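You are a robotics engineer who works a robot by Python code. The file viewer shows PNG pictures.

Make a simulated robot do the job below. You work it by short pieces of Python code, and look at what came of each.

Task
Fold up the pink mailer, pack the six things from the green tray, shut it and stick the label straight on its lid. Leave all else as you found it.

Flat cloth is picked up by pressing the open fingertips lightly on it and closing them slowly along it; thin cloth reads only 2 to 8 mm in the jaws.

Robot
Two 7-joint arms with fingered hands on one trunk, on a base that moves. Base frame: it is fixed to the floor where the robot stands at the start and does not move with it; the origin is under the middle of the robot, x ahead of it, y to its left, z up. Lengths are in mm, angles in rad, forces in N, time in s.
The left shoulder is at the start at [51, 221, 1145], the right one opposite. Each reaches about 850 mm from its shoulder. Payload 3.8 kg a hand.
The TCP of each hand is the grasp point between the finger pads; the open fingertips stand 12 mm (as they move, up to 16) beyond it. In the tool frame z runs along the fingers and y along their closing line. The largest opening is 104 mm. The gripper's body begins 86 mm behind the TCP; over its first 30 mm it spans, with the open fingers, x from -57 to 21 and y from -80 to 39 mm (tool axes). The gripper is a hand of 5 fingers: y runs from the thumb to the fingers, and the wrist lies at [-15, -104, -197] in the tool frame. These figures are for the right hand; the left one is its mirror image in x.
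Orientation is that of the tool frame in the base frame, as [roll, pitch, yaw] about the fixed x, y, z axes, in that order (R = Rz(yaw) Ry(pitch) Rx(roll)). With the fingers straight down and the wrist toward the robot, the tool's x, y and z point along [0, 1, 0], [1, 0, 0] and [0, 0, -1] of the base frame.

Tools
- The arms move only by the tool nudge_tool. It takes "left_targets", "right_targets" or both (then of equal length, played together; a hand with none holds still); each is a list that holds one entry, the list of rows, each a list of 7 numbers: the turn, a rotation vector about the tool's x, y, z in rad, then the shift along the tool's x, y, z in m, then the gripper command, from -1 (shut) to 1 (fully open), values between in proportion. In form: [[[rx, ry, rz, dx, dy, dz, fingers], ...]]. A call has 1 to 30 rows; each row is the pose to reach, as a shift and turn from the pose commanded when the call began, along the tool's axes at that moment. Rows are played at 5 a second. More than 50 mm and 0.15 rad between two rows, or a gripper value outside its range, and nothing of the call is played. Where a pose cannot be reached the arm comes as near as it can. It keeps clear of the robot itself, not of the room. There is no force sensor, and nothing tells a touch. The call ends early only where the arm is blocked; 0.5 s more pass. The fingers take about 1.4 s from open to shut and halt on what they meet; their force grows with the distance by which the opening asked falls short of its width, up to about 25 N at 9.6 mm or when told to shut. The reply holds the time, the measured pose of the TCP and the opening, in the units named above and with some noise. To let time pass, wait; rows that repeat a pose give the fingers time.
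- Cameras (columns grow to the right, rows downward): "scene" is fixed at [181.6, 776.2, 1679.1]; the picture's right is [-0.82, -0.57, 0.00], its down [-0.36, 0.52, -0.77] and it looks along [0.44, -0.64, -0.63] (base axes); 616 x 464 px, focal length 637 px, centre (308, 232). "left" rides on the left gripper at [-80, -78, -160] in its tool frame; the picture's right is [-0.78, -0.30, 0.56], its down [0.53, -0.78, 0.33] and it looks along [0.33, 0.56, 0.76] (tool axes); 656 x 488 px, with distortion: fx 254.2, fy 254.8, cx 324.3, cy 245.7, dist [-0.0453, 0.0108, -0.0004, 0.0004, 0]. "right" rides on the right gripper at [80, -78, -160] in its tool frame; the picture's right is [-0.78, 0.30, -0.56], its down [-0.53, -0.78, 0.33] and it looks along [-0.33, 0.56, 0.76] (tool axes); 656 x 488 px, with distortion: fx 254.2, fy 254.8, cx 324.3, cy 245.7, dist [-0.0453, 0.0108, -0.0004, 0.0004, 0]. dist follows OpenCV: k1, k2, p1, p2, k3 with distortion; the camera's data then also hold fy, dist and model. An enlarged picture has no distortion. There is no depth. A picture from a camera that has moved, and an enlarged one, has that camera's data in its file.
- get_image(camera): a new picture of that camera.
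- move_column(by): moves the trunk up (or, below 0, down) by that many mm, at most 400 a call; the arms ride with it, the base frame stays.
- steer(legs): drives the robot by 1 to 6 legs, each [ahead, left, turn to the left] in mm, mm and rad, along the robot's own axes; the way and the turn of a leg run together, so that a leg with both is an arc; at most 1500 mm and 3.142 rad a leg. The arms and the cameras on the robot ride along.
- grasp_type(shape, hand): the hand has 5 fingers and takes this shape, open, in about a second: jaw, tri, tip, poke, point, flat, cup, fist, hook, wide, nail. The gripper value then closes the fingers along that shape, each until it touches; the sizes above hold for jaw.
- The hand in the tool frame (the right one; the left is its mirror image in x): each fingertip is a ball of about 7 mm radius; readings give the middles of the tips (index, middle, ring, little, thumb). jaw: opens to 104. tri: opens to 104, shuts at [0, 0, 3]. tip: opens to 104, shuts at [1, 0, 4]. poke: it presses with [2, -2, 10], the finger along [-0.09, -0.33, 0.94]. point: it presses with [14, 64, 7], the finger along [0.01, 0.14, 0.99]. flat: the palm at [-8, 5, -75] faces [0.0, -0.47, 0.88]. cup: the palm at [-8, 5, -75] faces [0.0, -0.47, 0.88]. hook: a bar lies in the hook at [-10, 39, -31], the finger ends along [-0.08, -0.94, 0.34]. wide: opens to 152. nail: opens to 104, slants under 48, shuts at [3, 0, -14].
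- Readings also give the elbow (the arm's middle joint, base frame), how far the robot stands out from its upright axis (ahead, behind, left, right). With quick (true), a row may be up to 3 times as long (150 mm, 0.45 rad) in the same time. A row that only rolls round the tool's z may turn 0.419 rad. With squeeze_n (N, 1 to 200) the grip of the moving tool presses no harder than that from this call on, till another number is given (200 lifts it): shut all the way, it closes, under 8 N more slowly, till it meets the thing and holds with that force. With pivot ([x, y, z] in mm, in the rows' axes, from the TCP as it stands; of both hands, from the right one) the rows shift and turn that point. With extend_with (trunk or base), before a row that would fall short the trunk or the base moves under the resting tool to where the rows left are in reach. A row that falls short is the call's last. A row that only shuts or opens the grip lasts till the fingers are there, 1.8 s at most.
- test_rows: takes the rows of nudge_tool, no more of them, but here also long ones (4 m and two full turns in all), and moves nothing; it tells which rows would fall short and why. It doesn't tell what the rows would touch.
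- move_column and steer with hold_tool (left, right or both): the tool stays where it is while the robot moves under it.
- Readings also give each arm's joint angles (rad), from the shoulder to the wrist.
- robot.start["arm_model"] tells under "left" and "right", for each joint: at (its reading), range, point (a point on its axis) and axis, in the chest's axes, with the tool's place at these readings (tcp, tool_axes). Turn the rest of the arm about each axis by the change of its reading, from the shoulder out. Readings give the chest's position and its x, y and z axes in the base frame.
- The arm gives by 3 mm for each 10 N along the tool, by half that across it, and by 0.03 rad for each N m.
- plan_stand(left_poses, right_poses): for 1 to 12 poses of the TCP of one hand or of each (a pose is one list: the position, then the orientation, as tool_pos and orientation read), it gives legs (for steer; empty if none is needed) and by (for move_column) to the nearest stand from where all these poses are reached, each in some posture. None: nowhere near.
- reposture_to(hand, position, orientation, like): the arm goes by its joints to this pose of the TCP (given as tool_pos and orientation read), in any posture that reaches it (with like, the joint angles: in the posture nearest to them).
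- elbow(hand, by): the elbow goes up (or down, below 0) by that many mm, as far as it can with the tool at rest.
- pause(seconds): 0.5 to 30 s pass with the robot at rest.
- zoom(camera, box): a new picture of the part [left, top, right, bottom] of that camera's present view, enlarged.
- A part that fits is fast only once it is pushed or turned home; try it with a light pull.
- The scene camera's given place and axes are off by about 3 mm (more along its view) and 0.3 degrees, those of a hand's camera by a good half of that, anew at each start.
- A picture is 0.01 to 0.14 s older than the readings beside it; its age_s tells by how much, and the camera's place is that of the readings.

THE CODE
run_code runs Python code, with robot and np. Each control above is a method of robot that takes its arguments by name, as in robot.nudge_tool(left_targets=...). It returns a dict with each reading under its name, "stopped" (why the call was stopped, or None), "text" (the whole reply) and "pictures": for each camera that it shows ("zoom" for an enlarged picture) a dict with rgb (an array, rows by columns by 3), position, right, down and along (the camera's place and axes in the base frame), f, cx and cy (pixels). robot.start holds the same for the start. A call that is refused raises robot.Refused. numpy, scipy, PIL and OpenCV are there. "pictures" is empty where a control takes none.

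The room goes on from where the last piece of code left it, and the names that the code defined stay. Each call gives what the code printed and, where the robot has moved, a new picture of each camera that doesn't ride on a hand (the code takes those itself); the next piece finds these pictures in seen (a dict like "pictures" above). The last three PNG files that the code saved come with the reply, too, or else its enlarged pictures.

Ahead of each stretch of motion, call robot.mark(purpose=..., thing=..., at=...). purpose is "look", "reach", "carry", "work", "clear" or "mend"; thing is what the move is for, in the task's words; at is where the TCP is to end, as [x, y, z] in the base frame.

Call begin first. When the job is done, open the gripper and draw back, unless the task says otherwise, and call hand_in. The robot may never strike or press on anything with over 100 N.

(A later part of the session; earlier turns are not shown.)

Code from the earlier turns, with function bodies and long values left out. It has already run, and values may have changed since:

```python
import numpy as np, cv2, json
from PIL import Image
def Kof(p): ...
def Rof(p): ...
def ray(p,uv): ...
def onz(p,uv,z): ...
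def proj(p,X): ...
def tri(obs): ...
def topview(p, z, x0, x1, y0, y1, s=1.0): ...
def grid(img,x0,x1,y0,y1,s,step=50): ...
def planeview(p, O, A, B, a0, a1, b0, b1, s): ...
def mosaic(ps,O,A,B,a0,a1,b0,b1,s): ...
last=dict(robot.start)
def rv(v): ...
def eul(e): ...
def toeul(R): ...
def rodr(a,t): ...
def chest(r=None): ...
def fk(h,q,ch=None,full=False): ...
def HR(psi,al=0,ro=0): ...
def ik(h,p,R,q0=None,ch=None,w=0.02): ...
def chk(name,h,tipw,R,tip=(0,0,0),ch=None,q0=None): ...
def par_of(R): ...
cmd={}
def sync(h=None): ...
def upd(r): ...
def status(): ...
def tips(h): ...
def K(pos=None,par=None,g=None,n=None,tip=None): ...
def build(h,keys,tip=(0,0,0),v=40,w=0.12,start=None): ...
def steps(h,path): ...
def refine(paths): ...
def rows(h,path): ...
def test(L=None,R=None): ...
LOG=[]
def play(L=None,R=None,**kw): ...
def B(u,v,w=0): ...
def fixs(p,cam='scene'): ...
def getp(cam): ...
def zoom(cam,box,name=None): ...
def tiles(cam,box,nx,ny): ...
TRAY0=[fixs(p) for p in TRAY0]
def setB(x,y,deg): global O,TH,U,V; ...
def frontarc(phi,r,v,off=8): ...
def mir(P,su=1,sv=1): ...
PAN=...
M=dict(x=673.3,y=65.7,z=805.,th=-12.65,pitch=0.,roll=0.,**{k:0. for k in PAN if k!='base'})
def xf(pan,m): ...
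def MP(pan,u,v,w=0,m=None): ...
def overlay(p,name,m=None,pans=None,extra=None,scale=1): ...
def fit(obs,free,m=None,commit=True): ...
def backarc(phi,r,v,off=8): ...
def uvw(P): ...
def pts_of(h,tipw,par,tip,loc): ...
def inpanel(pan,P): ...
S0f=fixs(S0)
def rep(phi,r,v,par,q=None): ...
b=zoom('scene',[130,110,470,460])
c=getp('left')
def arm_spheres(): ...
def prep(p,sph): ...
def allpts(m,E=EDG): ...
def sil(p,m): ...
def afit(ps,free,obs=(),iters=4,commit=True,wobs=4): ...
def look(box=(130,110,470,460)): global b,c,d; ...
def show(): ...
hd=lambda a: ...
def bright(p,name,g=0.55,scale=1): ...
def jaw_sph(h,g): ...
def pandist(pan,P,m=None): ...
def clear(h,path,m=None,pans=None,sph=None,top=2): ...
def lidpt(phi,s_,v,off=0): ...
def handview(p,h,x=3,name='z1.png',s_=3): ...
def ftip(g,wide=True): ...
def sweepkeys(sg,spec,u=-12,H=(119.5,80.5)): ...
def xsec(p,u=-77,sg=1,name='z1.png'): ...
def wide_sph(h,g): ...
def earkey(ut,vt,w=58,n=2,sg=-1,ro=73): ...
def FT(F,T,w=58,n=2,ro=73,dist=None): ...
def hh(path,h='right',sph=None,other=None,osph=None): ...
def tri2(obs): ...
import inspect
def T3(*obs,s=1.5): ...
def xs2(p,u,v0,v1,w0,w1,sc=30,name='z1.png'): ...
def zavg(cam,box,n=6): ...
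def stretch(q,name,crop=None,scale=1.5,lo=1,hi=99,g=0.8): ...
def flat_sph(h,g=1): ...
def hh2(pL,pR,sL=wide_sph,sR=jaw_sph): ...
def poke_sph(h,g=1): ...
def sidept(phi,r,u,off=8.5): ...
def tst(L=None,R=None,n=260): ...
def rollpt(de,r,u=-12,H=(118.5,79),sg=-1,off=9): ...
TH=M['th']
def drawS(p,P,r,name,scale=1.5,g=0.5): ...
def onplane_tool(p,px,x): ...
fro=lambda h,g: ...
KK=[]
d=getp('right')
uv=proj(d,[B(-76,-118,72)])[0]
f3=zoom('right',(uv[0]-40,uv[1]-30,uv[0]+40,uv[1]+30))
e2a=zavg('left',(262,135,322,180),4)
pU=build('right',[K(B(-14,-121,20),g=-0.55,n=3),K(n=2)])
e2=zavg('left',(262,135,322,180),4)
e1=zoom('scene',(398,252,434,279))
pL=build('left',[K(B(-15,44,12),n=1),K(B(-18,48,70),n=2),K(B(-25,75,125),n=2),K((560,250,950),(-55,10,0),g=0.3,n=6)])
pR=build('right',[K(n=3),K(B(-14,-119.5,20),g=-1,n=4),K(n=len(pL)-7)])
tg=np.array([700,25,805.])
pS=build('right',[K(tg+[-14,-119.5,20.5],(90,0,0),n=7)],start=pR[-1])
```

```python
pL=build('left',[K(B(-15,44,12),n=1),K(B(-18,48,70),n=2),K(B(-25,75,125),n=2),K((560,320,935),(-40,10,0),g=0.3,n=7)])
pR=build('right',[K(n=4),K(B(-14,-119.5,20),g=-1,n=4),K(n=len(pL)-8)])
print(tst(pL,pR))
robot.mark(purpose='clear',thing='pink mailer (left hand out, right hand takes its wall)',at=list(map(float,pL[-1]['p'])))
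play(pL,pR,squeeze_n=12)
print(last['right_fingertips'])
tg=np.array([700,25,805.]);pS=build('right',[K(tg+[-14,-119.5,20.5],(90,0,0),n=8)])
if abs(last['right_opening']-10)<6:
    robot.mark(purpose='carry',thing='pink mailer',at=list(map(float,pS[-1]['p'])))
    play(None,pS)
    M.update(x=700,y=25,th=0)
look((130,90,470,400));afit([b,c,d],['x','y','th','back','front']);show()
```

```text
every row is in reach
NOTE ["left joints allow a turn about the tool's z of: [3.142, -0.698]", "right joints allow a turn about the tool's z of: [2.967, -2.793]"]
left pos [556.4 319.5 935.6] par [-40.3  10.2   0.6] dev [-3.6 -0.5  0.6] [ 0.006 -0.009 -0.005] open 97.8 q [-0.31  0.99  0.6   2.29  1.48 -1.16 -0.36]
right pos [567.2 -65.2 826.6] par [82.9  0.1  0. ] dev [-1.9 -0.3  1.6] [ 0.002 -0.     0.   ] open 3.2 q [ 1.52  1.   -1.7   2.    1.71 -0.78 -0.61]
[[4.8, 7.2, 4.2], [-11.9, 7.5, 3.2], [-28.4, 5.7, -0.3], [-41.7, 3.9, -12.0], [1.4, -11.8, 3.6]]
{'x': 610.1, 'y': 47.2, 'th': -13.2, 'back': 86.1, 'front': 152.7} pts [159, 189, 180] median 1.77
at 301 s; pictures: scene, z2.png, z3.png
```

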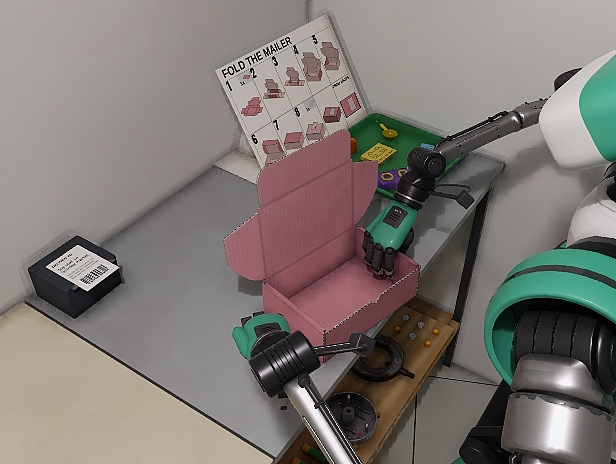

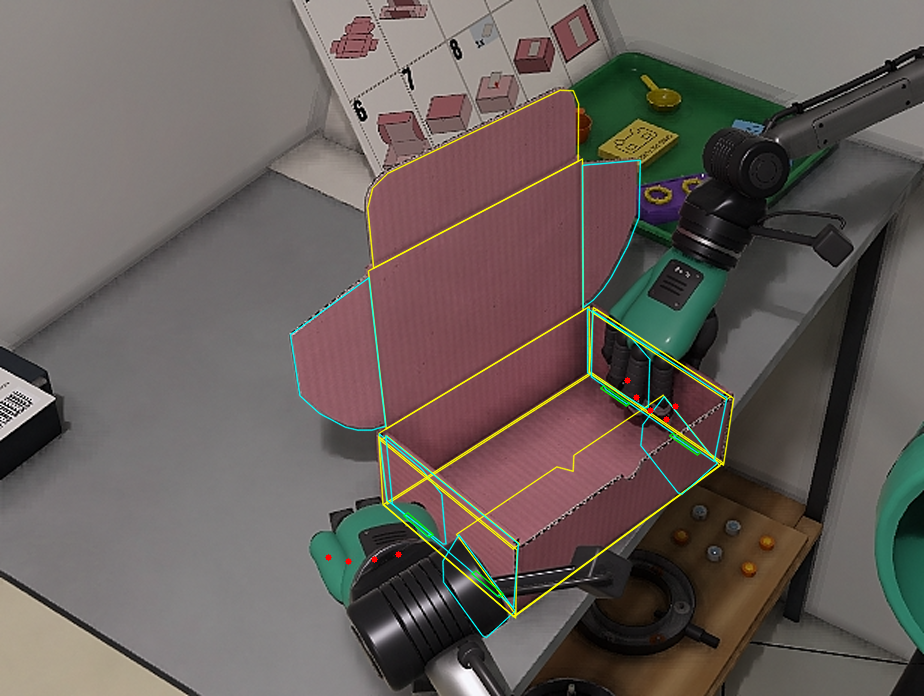

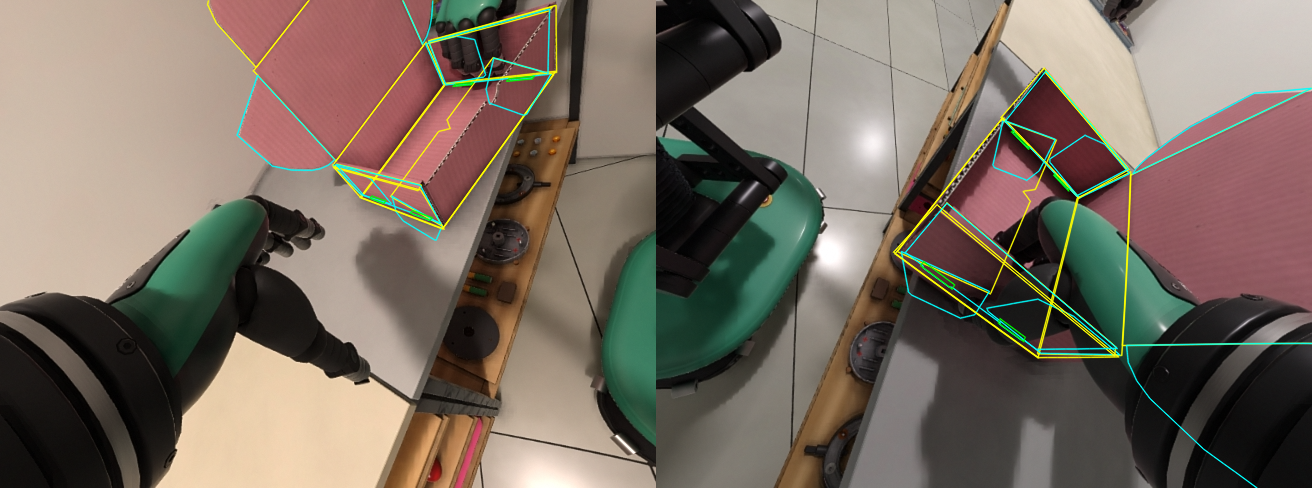

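```python
M.update(front=89.5,back=84.5)
m_=afit([b,c,d],['x','y','th','z','pitch','roll'],commit=False)
afit([b,c,d],['x','y','th']);TH=M['th']
rel=uvw(cmd['right']['p']);dpsi=par_of(cmd['right']['R'])[0]-TH;print(rel,dpsi)
pS=build('right',[K(np.array([700,25,805.])+rel+[0,0,0.5],(dpsi,0,0),n=8)]);print(tst(None,pS))
robot.mark(purpose='carry',thing='pink mailer',at=list(map(float,pS[-1]['p'])))
play(None,pS);M.update(x=700,y=25,th=0)
look((100,70,440,380));afit([b,c,d],['x','y','th']);show()
```

```text
{'x': 610.5, 'y': 47.4, 'th': -12.6, 'z': 803.6, 'pitch': -1.1, 'roll': 0.8} pts [165, 198, 195] median 1.64
{'x': 608.5, 'y': 47.2, 'th': -12.6} pts [161, 185, 189] median 2.15
[ -14.102 -117.962   20.   ] 95.44009975109016
every row is in reach
NOTE ["right joints allow a turn about the tool's z of: [3.84, -1.92]"]
left pos [556.6 319.5 935.4] par [-40.3  10.2   0.6] dev [-3.4 -0.5  0.4] [ 0.006 -0.009 -0.005] open 97.8 q [-0.31  0.99  0.6   2.29  1.48 -1.16 -0.36]
right pos [685.2 -93.2 825.7] par [95.6  0.1  0.2] dev [-0.7 -0.2  0.2] [0.002 0.003 0.003] open 3.0 q [ 1.47  0.72 -1.56  1.35  2.04 -1.1  -1.23]
{'x': 700.9, 'y': 25.7, 'th': -0.2} pts [219, 203, 176] median 1.99
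at 303 s; pictures: scene, z2.png, z3.png
```

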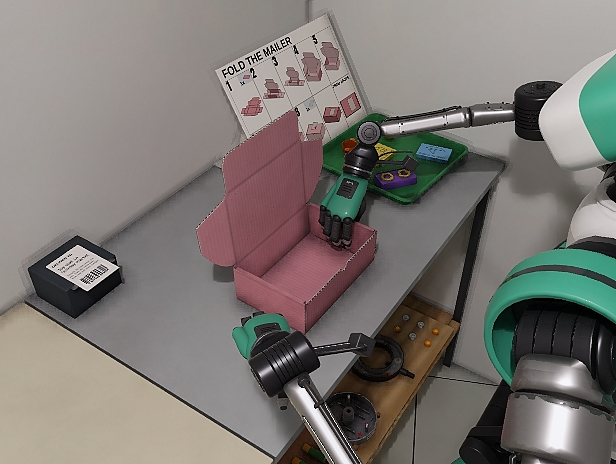

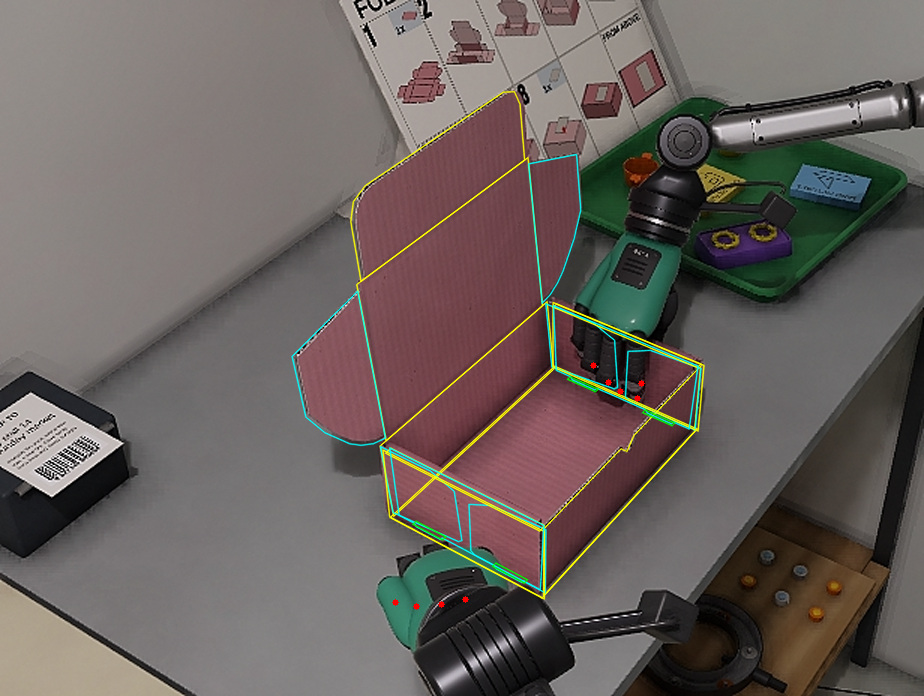

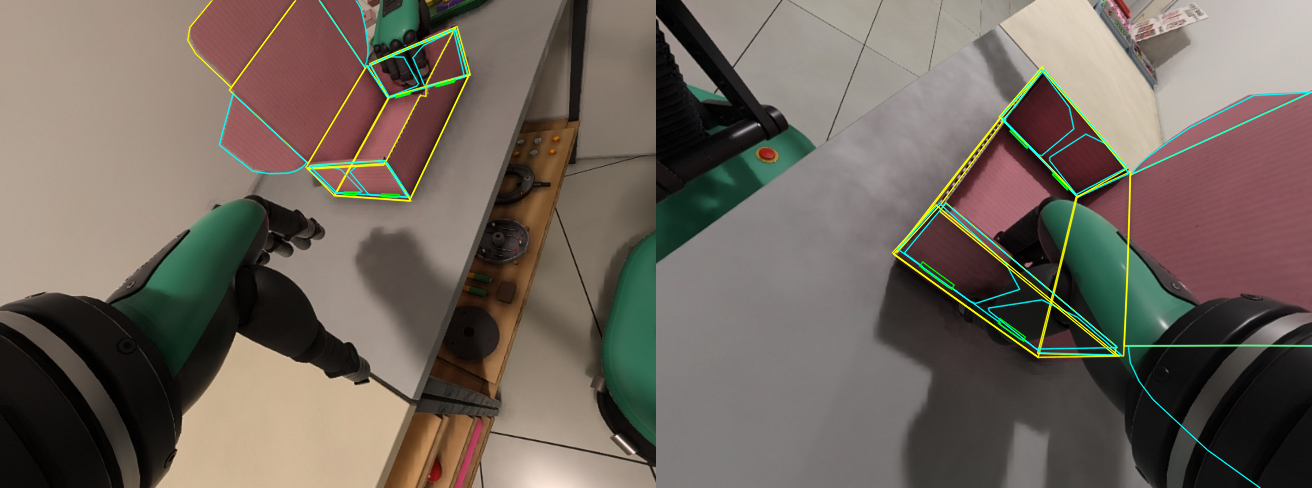

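```python
uv=proj(d,[B(-60,115,0),B(60,115,0)]);print(uv)
g4=zavg('right',(345,105,425,205),4);stretch(g4,'z1.png',hi=85)
print(type(TRAY0),type(S0f));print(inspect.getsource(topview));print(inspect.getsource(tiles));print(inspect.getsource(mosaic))
```

```text
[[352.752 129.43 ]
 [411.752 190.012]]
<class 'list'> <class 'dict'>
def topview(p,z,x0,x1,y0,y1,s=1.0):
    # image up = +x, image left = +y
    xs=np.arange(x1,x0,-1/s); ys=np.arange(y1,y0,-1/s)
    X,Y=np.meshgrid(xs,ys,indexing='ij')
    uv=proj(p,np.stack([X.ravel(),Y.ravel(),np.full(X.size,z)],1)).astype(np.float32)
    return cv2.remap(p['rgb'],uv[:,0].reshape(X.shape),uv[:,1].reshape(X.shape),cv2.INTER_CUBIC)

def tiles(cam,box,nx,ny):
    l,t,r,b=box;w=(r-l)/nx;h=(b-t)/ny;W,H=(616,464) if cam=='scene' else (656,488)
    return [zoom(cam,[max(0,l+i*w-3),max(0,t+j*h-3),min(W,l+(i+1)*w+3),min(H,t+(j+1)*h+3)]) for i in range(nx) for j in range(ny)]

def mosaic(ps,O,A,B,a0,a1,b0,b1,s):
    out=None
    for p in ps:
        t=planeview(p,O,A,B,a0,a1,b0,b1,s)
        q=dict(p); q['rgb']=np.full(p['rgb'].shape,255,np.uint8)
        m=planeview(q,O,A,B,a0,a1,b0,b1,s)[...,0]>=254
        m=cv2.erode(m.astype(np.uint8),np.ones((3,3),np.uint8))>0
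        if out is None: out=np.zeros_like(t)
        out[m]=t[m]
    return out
at 303 s; pictures: z1.png
```

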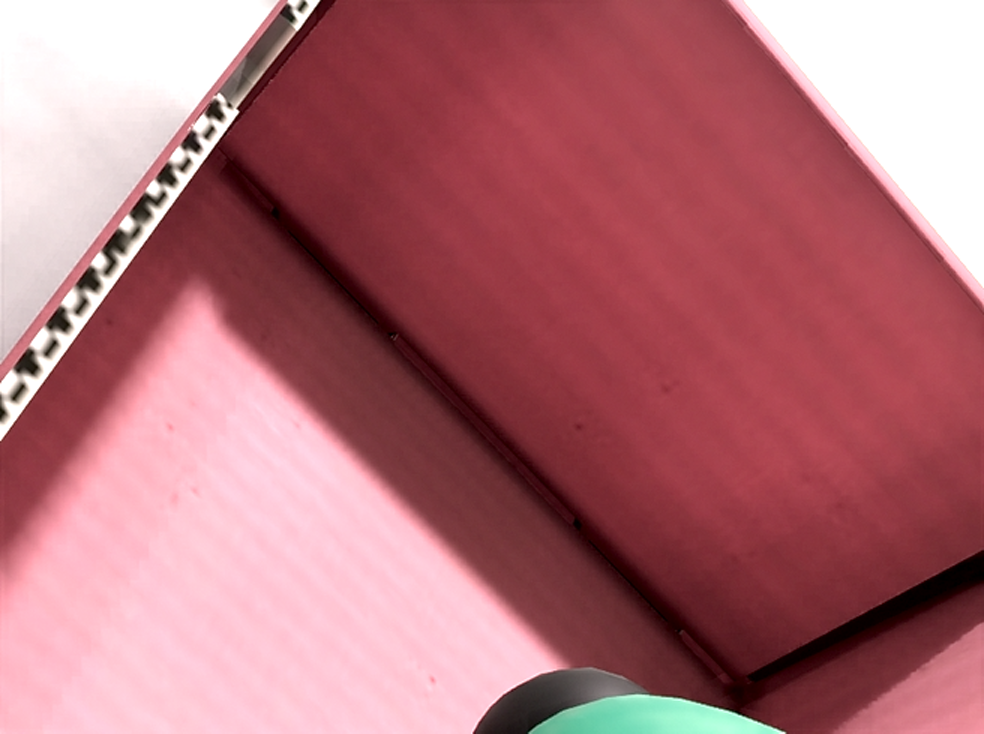

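```python
T1=tiles('scene',(300,100,480,215),2,2)
def gridtop(ps,z,x0,x1,y0,y1,s,step=50):
    im=mosaic(ps,np.array([0,0,z]),np.array([1.,0,0]),np.array([0,1.,0]),x0,x1,y0,y1,s).copy();im=(255*(im/255.)**0.7).astype(np.uint8)
    H,W=im.shape[:2]
    for x in range(int(np.ceil(x0/step)*step),x1,step): cv2.line(im,(0,int((x1-x)*s)),(W,int((x1-x)*s)),(255,255,255),1);cv2.putText(im,str(x),(2,int((x1-x)*s)-2),0,0.4,(255,255,0))
    for y in range(int(np.ceil(y0/step)*step),y1,step): cv2.line(im,(int((y1-y)*s),0),(int((y1-y)*s),H),(255,255,255),1);cv2.putText(im,str(y),(int((y1-y)*s)+2,12),0,0.4,(255,255,0))
    return im
Image.fromarray(np.hstack([gridtop(TRAY0,825,560,980,-660,-230,1.6),gridtop(T1,825,560,980,-660,-230,1.6)])).save('z1.png')
Image.fromarray(np.vstack([np.hstack([T1[0]['rgb'],T1[2]['rgb']]),np.hstack([T1[1]['rgb'],T1[3]['rgb']])])).save('z2.png')
```

```text
at 303 s; pictures: z1.png, z2.png
```

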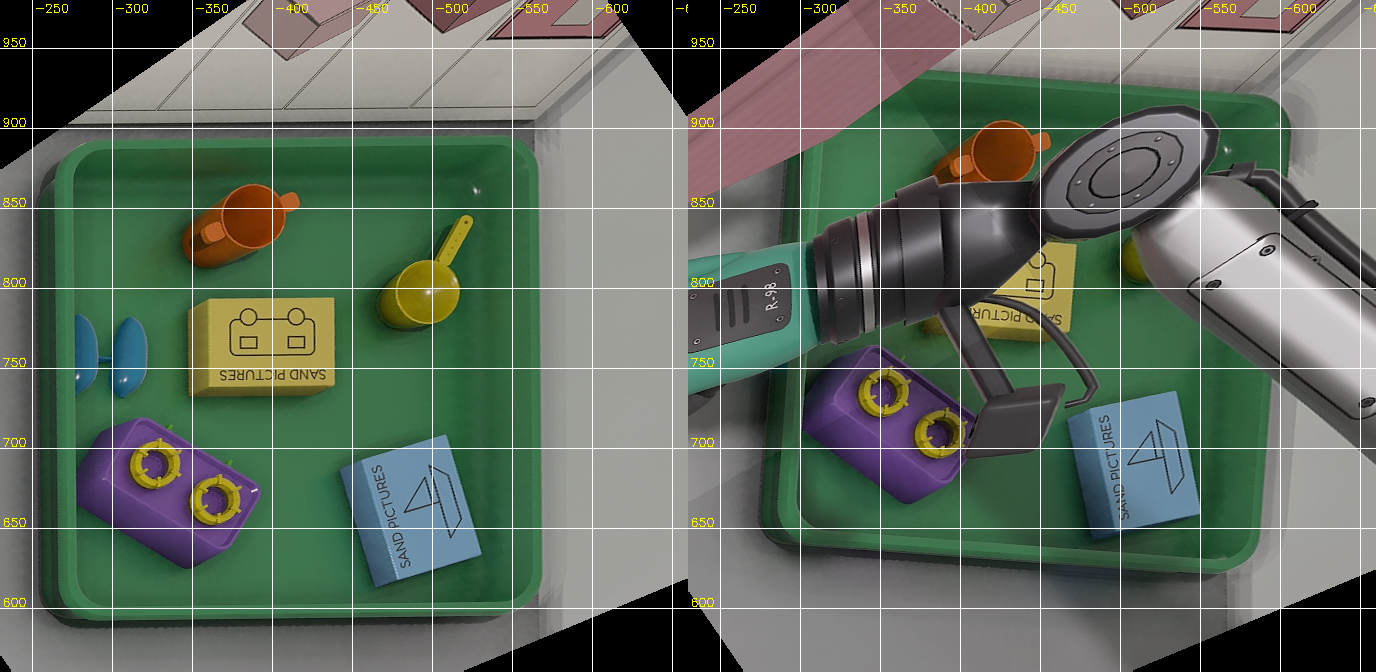

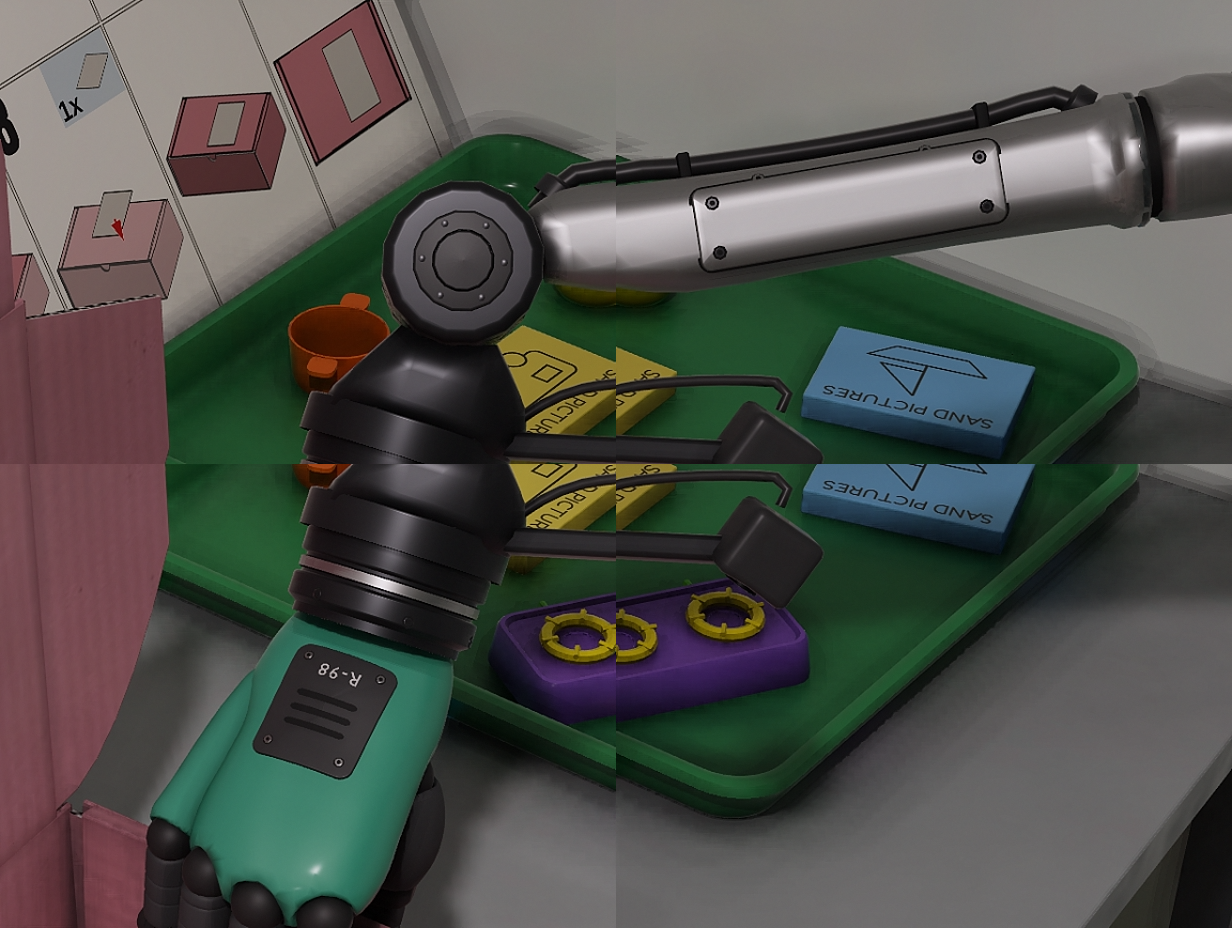

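```python
c0=cmd['right']
pR=build('right',[K(c0['p'],g=-0.6,n=2),K(c0['p']+[0,0,45],n=2),K(c0['p']+[-3,-12,88],(90,0,0),n=2),K((660,-200,915),(48,2,0),n=6),K((628,-303,880),(-4,0,0),g=-0.4,n=8)])
print(tst(None,pR));clear('right',pR[:10],sph=wide_sph,top=1)
robot.mark(purpose='mend',thing='green tray',at=list(map(float,pR[-1]['p'])))
play(None,pR,squeeze_n=200)
d=getp('right');bright(d,'z1.png',0.7,1.5);print(last['right_fingertips'])
```

```text
every row is in reach
0 [ -14. -119.   20.] [(5, 'oR', 'thtip')] low 814 f1tip
1 [ -14. -119.   20.] [(9, 'base', 'f1tip')] low 814 f1tip
2 [ -14. -119.   38.] [(9, 'oR', 'thtip')] low 831 f1tip
3 [ -14. -119.   66.] [(9, 'oR', 'thtip')] low 859 f1tip
4 [ -15. -123.   92.] [(11, 'iR', 'f0tip')] low 886 f1tip
5 [ -17. -131.  108.] [(20, 'iR', 'f1tip')] low 902 f1tip
6 [ -20. -141.  109.] [(20, 'iR', 'f1tip')] low 903 f1tip
7 [ -23. -156.  109.] [(22, 'oR', 'f0tip')] low 903 f1tip
8 [ -27. -174.  110.] [(32, 'oR', 'f0tip')] low 904 thtip
9 [ -32. -192.  110.] [(47, 'oR', 'f0tip')] low 904 thtip
NOTE ["right joints allow a turn about the tool's z of: [2.269, -3.491]"]
left pos [556.5 319.5 935.4] par [-40.3  10.2   0.6] dev [-3.5 -0.5  0.4] [ 0.006 -0.009 -0.005] open 97.8 q [-0.32  1.    0.6   2.29  1.48 -1.16 -0.36]
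right pos [ 626.  -304.1  881.1] par [-4.3  0.1  0.1] dev [-2.  -1.1  1.1] [ 0.002 -0.003 -0.005] open 43.0 q [ 1.59  1.52 -1.65  2.17  0.93 -0.96  0.94]
[[6.0, 29.4, 5.2], [-12.2, 30.3, 3.8], [-27.7, 30.2, -0.3], [-41.5, 32.1, -11.8], [-0.1, -31.5, 2.5]]
at 309 s; pictures: scene, z1.png
```

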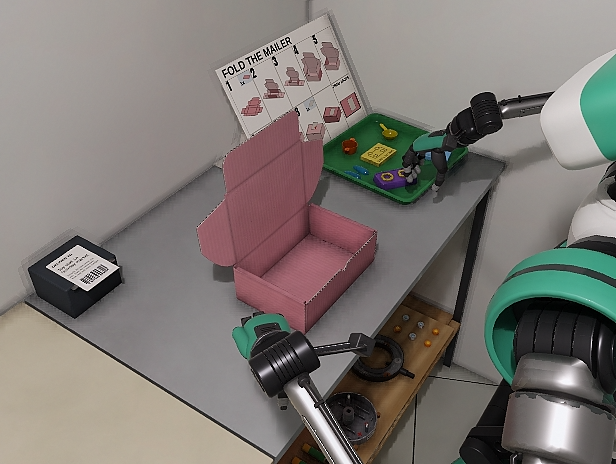

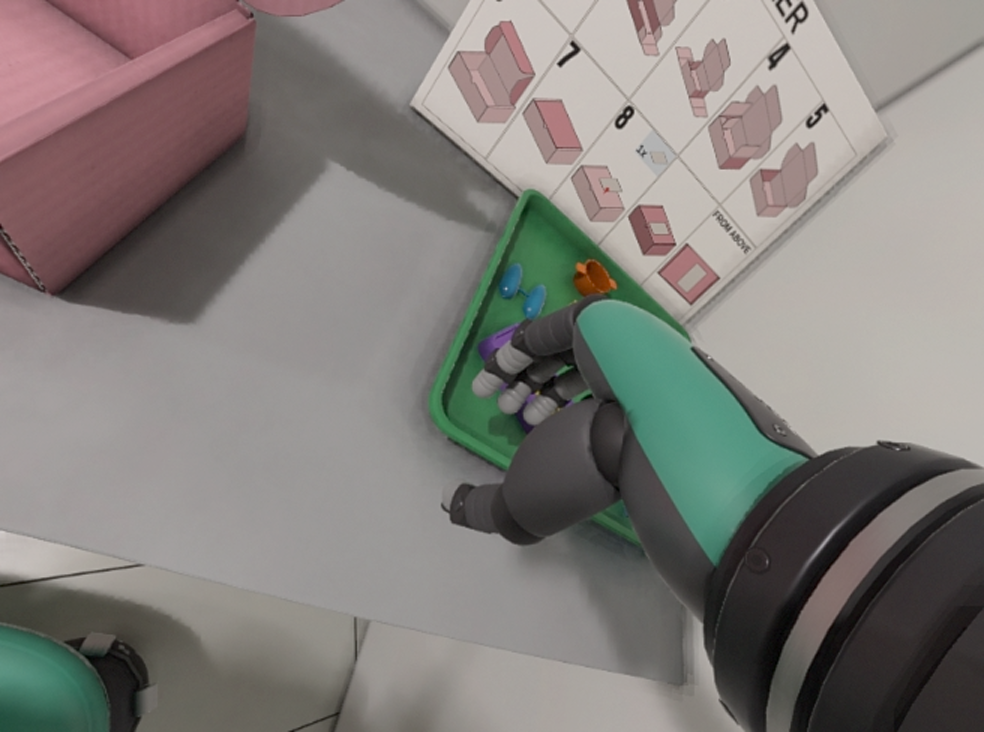

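```python
e3=zoom('right',(270,110,450,330));bright(e3,'z1.png',0.7,1.5)
e1=zoom('scene',(320,130,440,220));bright(e1,'z2.png',0.6,1.5)
def topg(p,z,x0,x1,y0,y1,s,step=20,g=0.7):
    im=topview(p,z,x0,x1,y0,y1,s);im=(255*(np.clip(im,0,255)/255.)**g).astype(np.uint8);H,W=im.shape[:2];ov=im.copy()
    for x in range(int(np.ceil(x0/step)*step),x1,step): cv2.line(ov,(0,int((x1-x)*s)),(W,int((x1-x)*s)),(255,255,255),1)
    for y in range(int(np.ceil(y0/step)*step),y1,step): cv2.line(ov,(int((y1-y)*s),0),(int((y1-y)*s),H),(255,255,255),1)
    im=cv2.addWeighted(im,0.65,ov,0.35,0)
    for x in range(int(np.ceil(x0/step)*step),x1,step): cv2.putText(im,str(x),(2,int((x1-x)*s)-2),0,0.4,(255,255,0))
    for y in range(int(np.ceil(y0/step)*step),y1,step): cv2.putText(im,str(y),(int((y1-y)*s)+2,12),0,0.4,(255,255,0))
    return im
Image.fromarray(np.hstack([topg(e3,825,620,780,-400,-260,4),topg(e1,825,620,780,-400,-260,4)])).save('z3.png')
```

```text
at 309 s; pictures: z1.png, z2.png, z3.png
```

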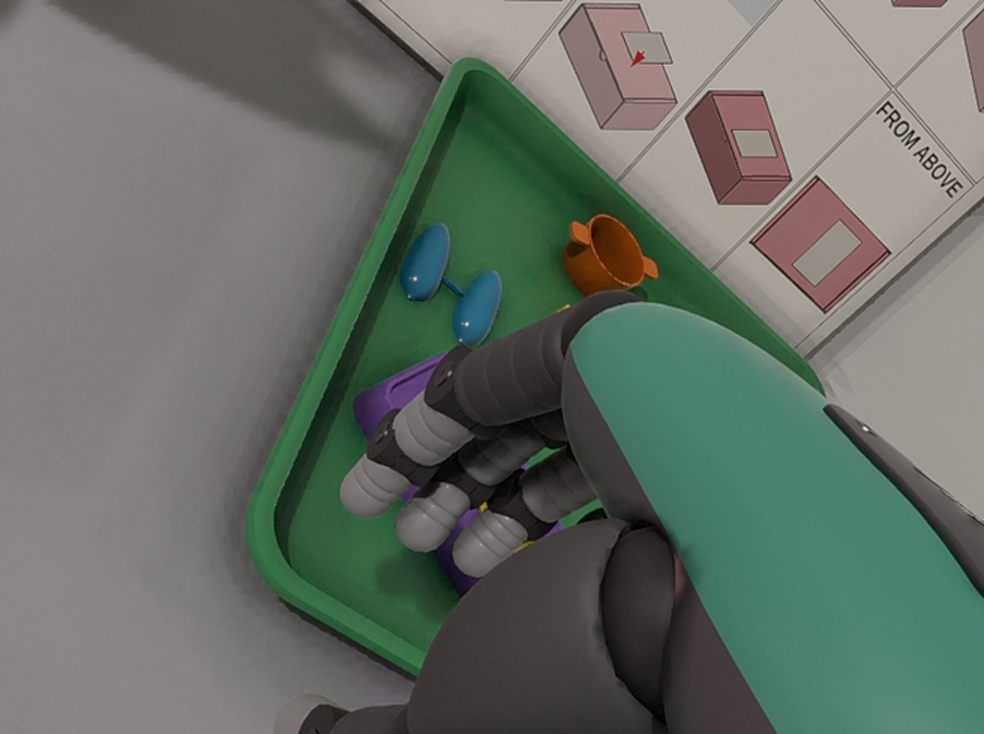

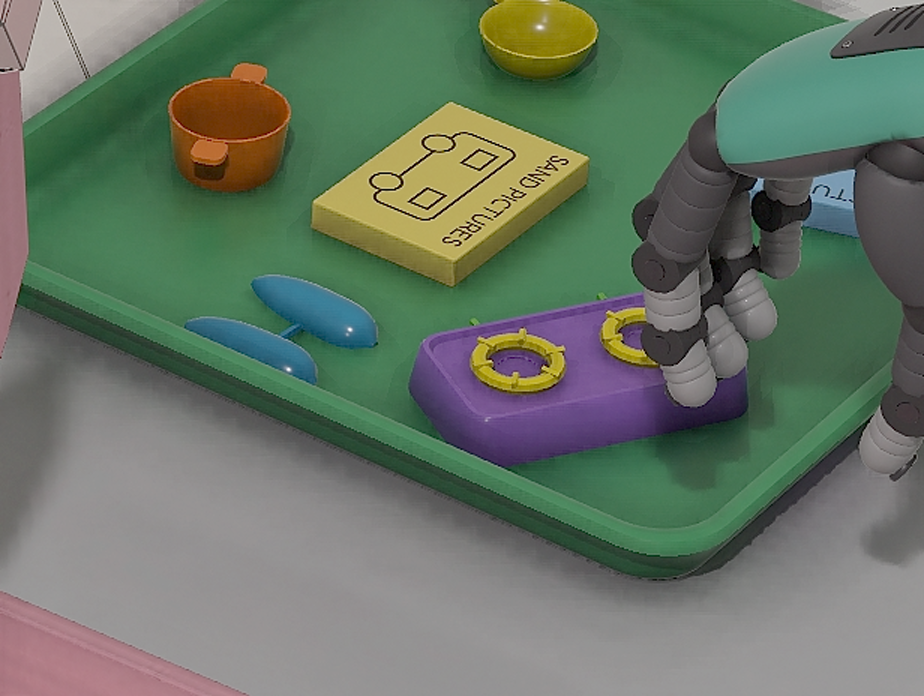

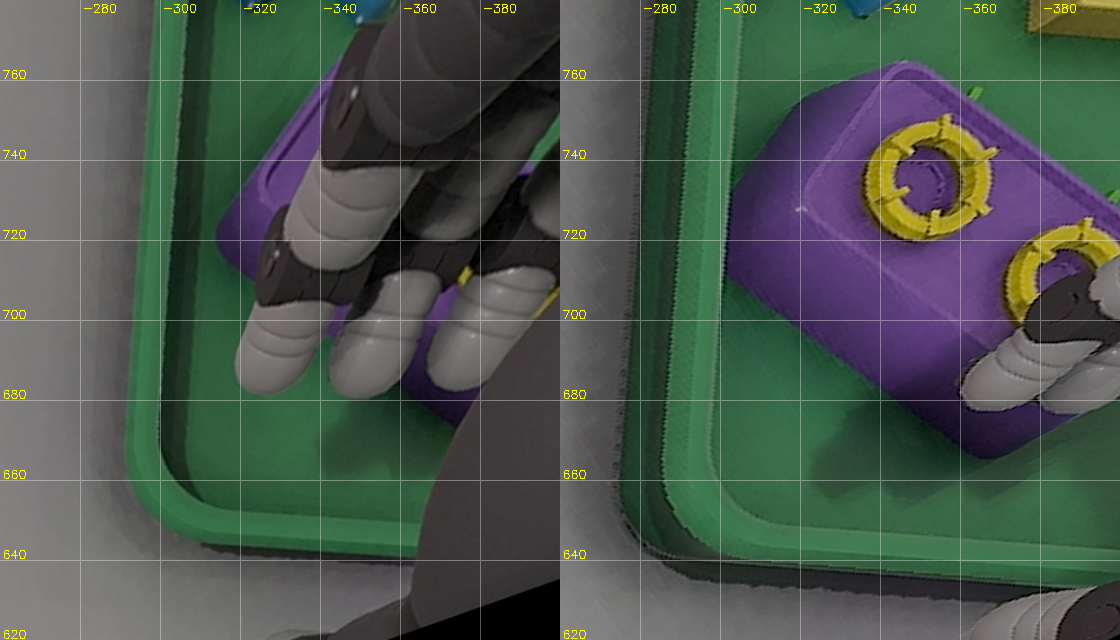

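```python
IDX=np.array([6,29.4,5.2])
pR=build('right',[K((671,-316,838),(8,0,0),n=3),K((671,-315.5,813),n=2),K((665,-311,812.5),n=2),K((618,-291.5,812.5),n=8),K((623,-295,814),n=1),K((630,-302,850),n=2)],tip=IDX)
print(tst(None,pR))
robot.mark(purpose='mend',thing='green tray',at=list(map(float,pR[-4]['p'])))
play(None,pR)
T1=tiles('scene',(300,100,490,225),2,2)
Image.fromarray(np.hstack([gridtop(TRAY0,825,560,980,-660,-230,1.6),gridtop(T1,825,560,980,-660,-230,1.6)])).save('z1.png')
e3=zoom('right',(270,110,450,330));bright(e3,'z2.png',0.7,1.5)
```

```text
every row is in reach
NOTE ["right joints allow a turn about the tool's z of: [2.269, -3.491]"]
left pos [556.6 319.5 935.4] par [-40.3  10.2   0.6] dev [-3.4 -0.5  0.4] [ 0.006 -0.009 -0.005] open 97.8 q [-0.32  1.    0.6   2.29  1.48 -1.16 -0.36]
right pos [ 598.4 -311.6  858. ] par [ 8.  -0.  -0.1] dev [-3.3  0.4  2.8] [-0.002  0.    -0.   ] open 43.5 q [ 1.48  1.62 -1.63  2.18  1.03 -0.77  0.64]
at 313 s; pictures: scene, z1.png, z2.png
```

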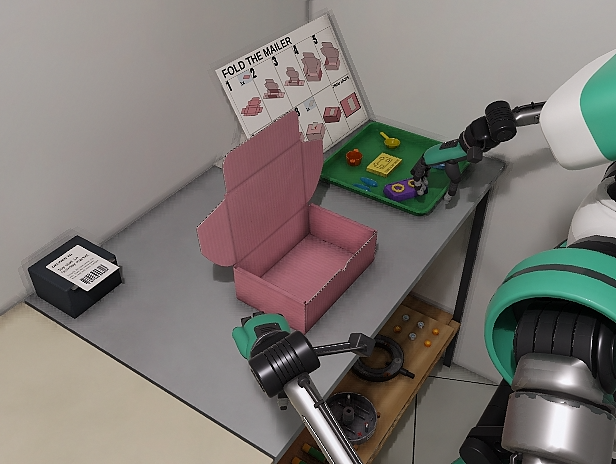

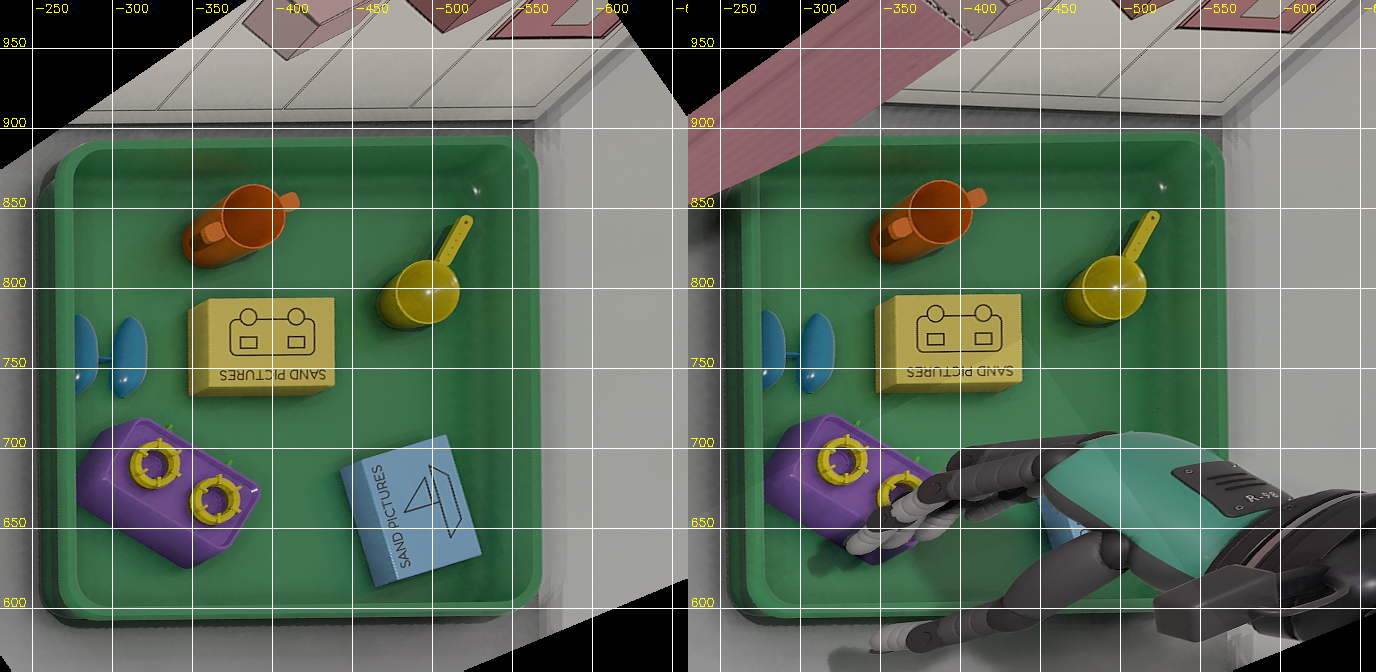

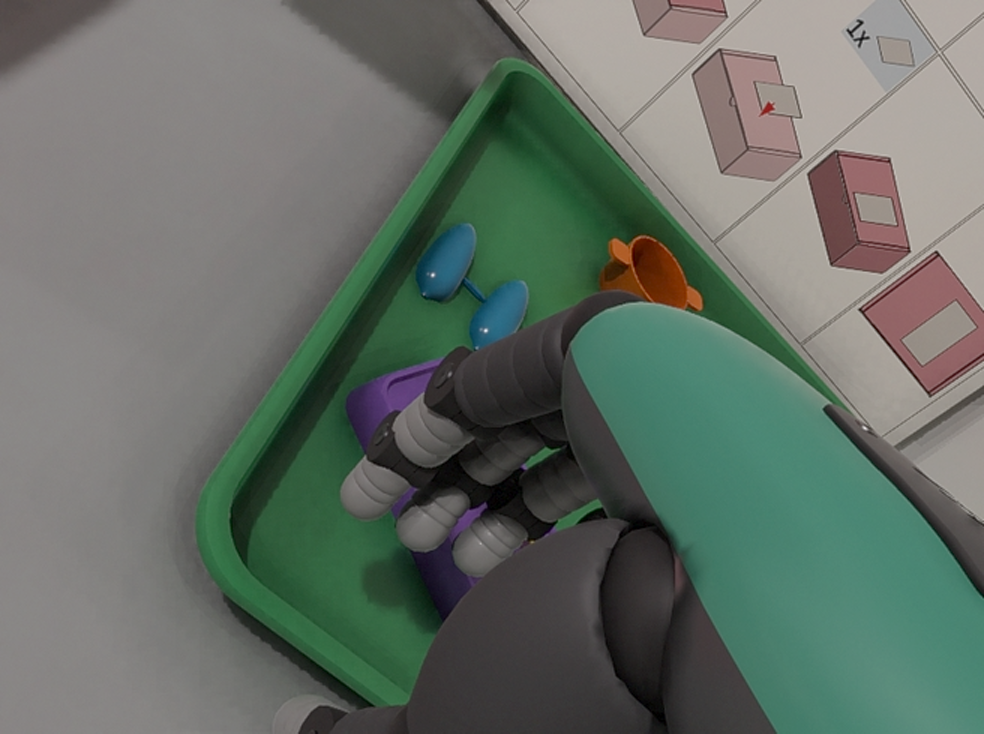

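```python
e1=zoom('scene',(375,160,465,222));drawS(e1,tips('right'),[7]*5,'z1.png',g=0.6)
e1b=zoom('scene',(335,118,425,200));bright(e1b,'z2.png',0.6,1.5)
e3=zoom('right',(320,165,440,255));bright(e3,'z3.png',0.7,1.5)
```

```text
at 313 s; pictures: z1.png, z2.png, z3.png
```

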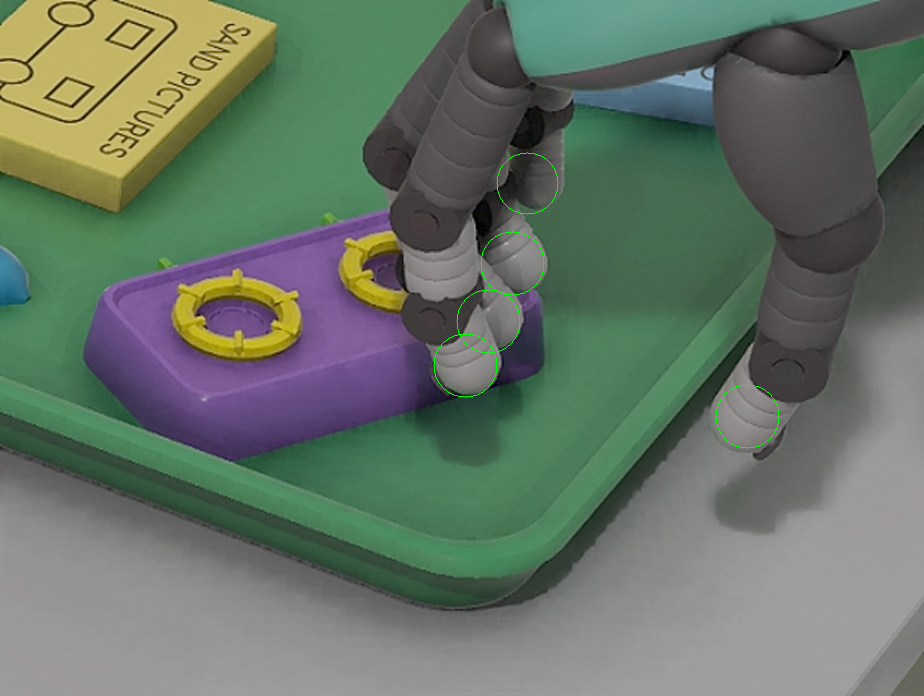

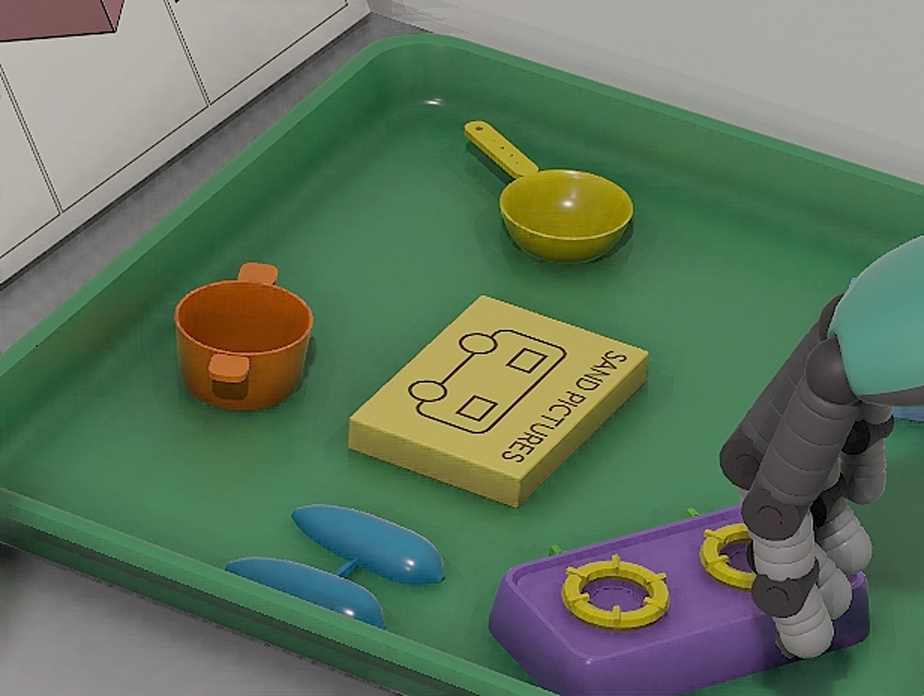

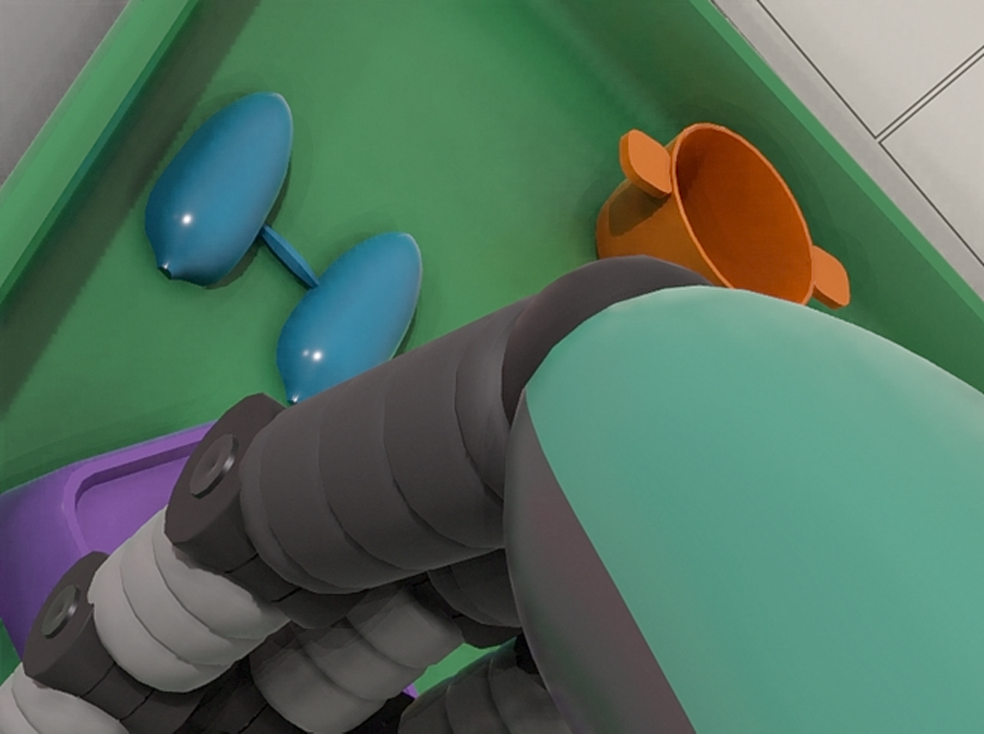

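```python
def Z15(p,px,z,s=1.5): return onz(p,(np.array(px)+.5)/s-.5,z)
def vert(p,pb,pt,z0,s=1.5):
    Pb=Z15(p,pb,z0,s);zs=np.arange(z0,z0+60,0.1);uv=(proj(p,np.c_[np.full(len(zs),Pb[0]),np.full(len(zs),Pb[1]),zs])+.5)*s-.5
    return Pb.round(1),round(zs[np.argmin(np.linalg.norm(uv-pt,axis=1))]-z0,1)
print('bar',T3((e1b,(355,561)),(e3,(316,283))).round(1),T3((e1b,(340,574)),(e3,(264,231))).round(1))
print('twin tips',T3((e1b,(443,577)),(e3,(293,402))).round(1),T3((e1b,(384,626)),(e3,(166,270))).round(1),T3((e1b,(294,516)),(e3,(408,239))).round(1),T3((e1b,(227,567)),(e3,(277,98))).round(1))
print('pot handles',T3((e1b,(229,366)),(e3,(645,160))).round(1),T3((e1b,(258,272)),(e3,(831,277))).round(1))
print('yellow',vert(e1b,(517,506),(519,479),806),vert(e1b,(350,448),(350,421),806))
print('stove',vert(e1,(222,458),(207,398),806))
for z in (816,): print([Z15(e1b,p,z).round(1) for p in [(350,421),(519,479),(648,353),(484,296)]])
print('stove top',[Z15(e1,p,826).round(1) for p in [(104,290),(203,403),(541,300)]],'burner',Z15(e1,(236,312),831).round(1))
print('stove base',[Z15(e1,p,806).round(1) for p in [(84,356),(240,458),(542,372)]])
print('pan rim',[Z15(e1b,(566,203),z).round(1) for z in (816,819,822)],'handle',Z15(e1b,(477,128),820).round(1))
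print('pot rim',Z15(e1b,(244,317),828).round(1))
```

```text
bar [ 771.5 -323.5  807.2] [ 768.8 -310.7  810.4]
twin tips [ 746.7 -329.7  807.7] [ 749.  -301.   807.1] [ 797.9 -334.7  806.3] [ 799.9 -301.7  806.5]
pot handles [ 836.  -360.4  827.6] [ 854.9 -407.6  828.2]
yellow (array([ 747. , -373.1,  806. ]), np.float64(9.2)) (array([ 801. , -371.6,  806. ]), np.float64(9.3))
stove (array([ 680.3, -301. ,  806. ]), np.float64(15.9))
[array([ 800.9, -370.4,  816. ]), array([ 746.6, -372. ,  816. ]), array([ 747.4, -450.5,  816. ]), array([ 802.1, -450.4,  816. ])]
stove top [array([ 721.1, -317.2,  826. ]), array([ 682. , -291.8,  826. ]), array([ 638.2, -369.6,  826. ])] burner [ 689.5 -320.   831. ]
stove base [array([ 724.8, -317.6,  806. ]), array([ 677. , -303.3,  806. ]), array([ 636.1, -371.1,  806. ])]
pan rim [array([ 807.4, -510.4,  816. ]), array([ 805.3, -506. ,  819. ]), array([ 803.1, -501.5,  822. ])] handle [ 848.5 -527.7  820. ]
pot rim [ 845.3 -383.8  828. ]
at 313 s; pictures: none, as the robot has not moved
```

```python
def gw(op): return op/76-1
def dirs(psi): a=np.radians(psi);return np.array([np.cos(a),np.sin(a),0]),np.array([-np.sin(a),np.cos(a),0])
DEV=np.array([-2.3,0,1.5])
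n_,t_=dirs(-31);Cs=np.array([681.5,-346,0]);G=Cs+8*t_
pR=build('right',[K(G+[0,0,868]-DEV,(-31,0,0),g=gw(70),n=6)])
print(tst(None,pR))
robot.mark(purpose='reach',thing='purple toy stove',at=list(map(float,G+[0,0,817])))
play(None,pR)
e3=zoom('right',(240,200,440,400));bright(e3,'z1.png',0.7,1.5)
Image.fromarray(np.hstack([topg(e3,805,620,760,-410,-270,4.5),topg(e3,823,620,760,-410,-270,4.5)])).save('z2.png')
print(tips('right').round(1))
```

```text
every row is in reach
NOTE ["right joints allow a turn about the tool's z of: [2.094, -3.665]"]
left pos [556.9 319.6 935.3] par [-40.3  10.2   0.6] dev [-3.1 -0.4  0.3] [ 0.006 -0.009 -0.005] open 97.8 q [-0.32  1.    0.6   2.29  1.48 -1.16 -0.36]
right pos [ 684.  -340.7  868.4] par [-31.2   0.1   0.1] dev [-3.9 -1.6  1.9] [-0.    -0.003 -0.004] open 71.1 q [ 1.62  1.28 -1.69  1.92  0.82 -1.19  1.38]
[[ 722.6 -357.2  863.3]
 [ 714.4 -371.5  864.5]
 [ 706.  -387.   868.7]
 [ 698.  -398.3  880.5]
 [ 647.2 -317.8  865.2]]
at 315 s; pictures: scene, z1.png, z2.png
```

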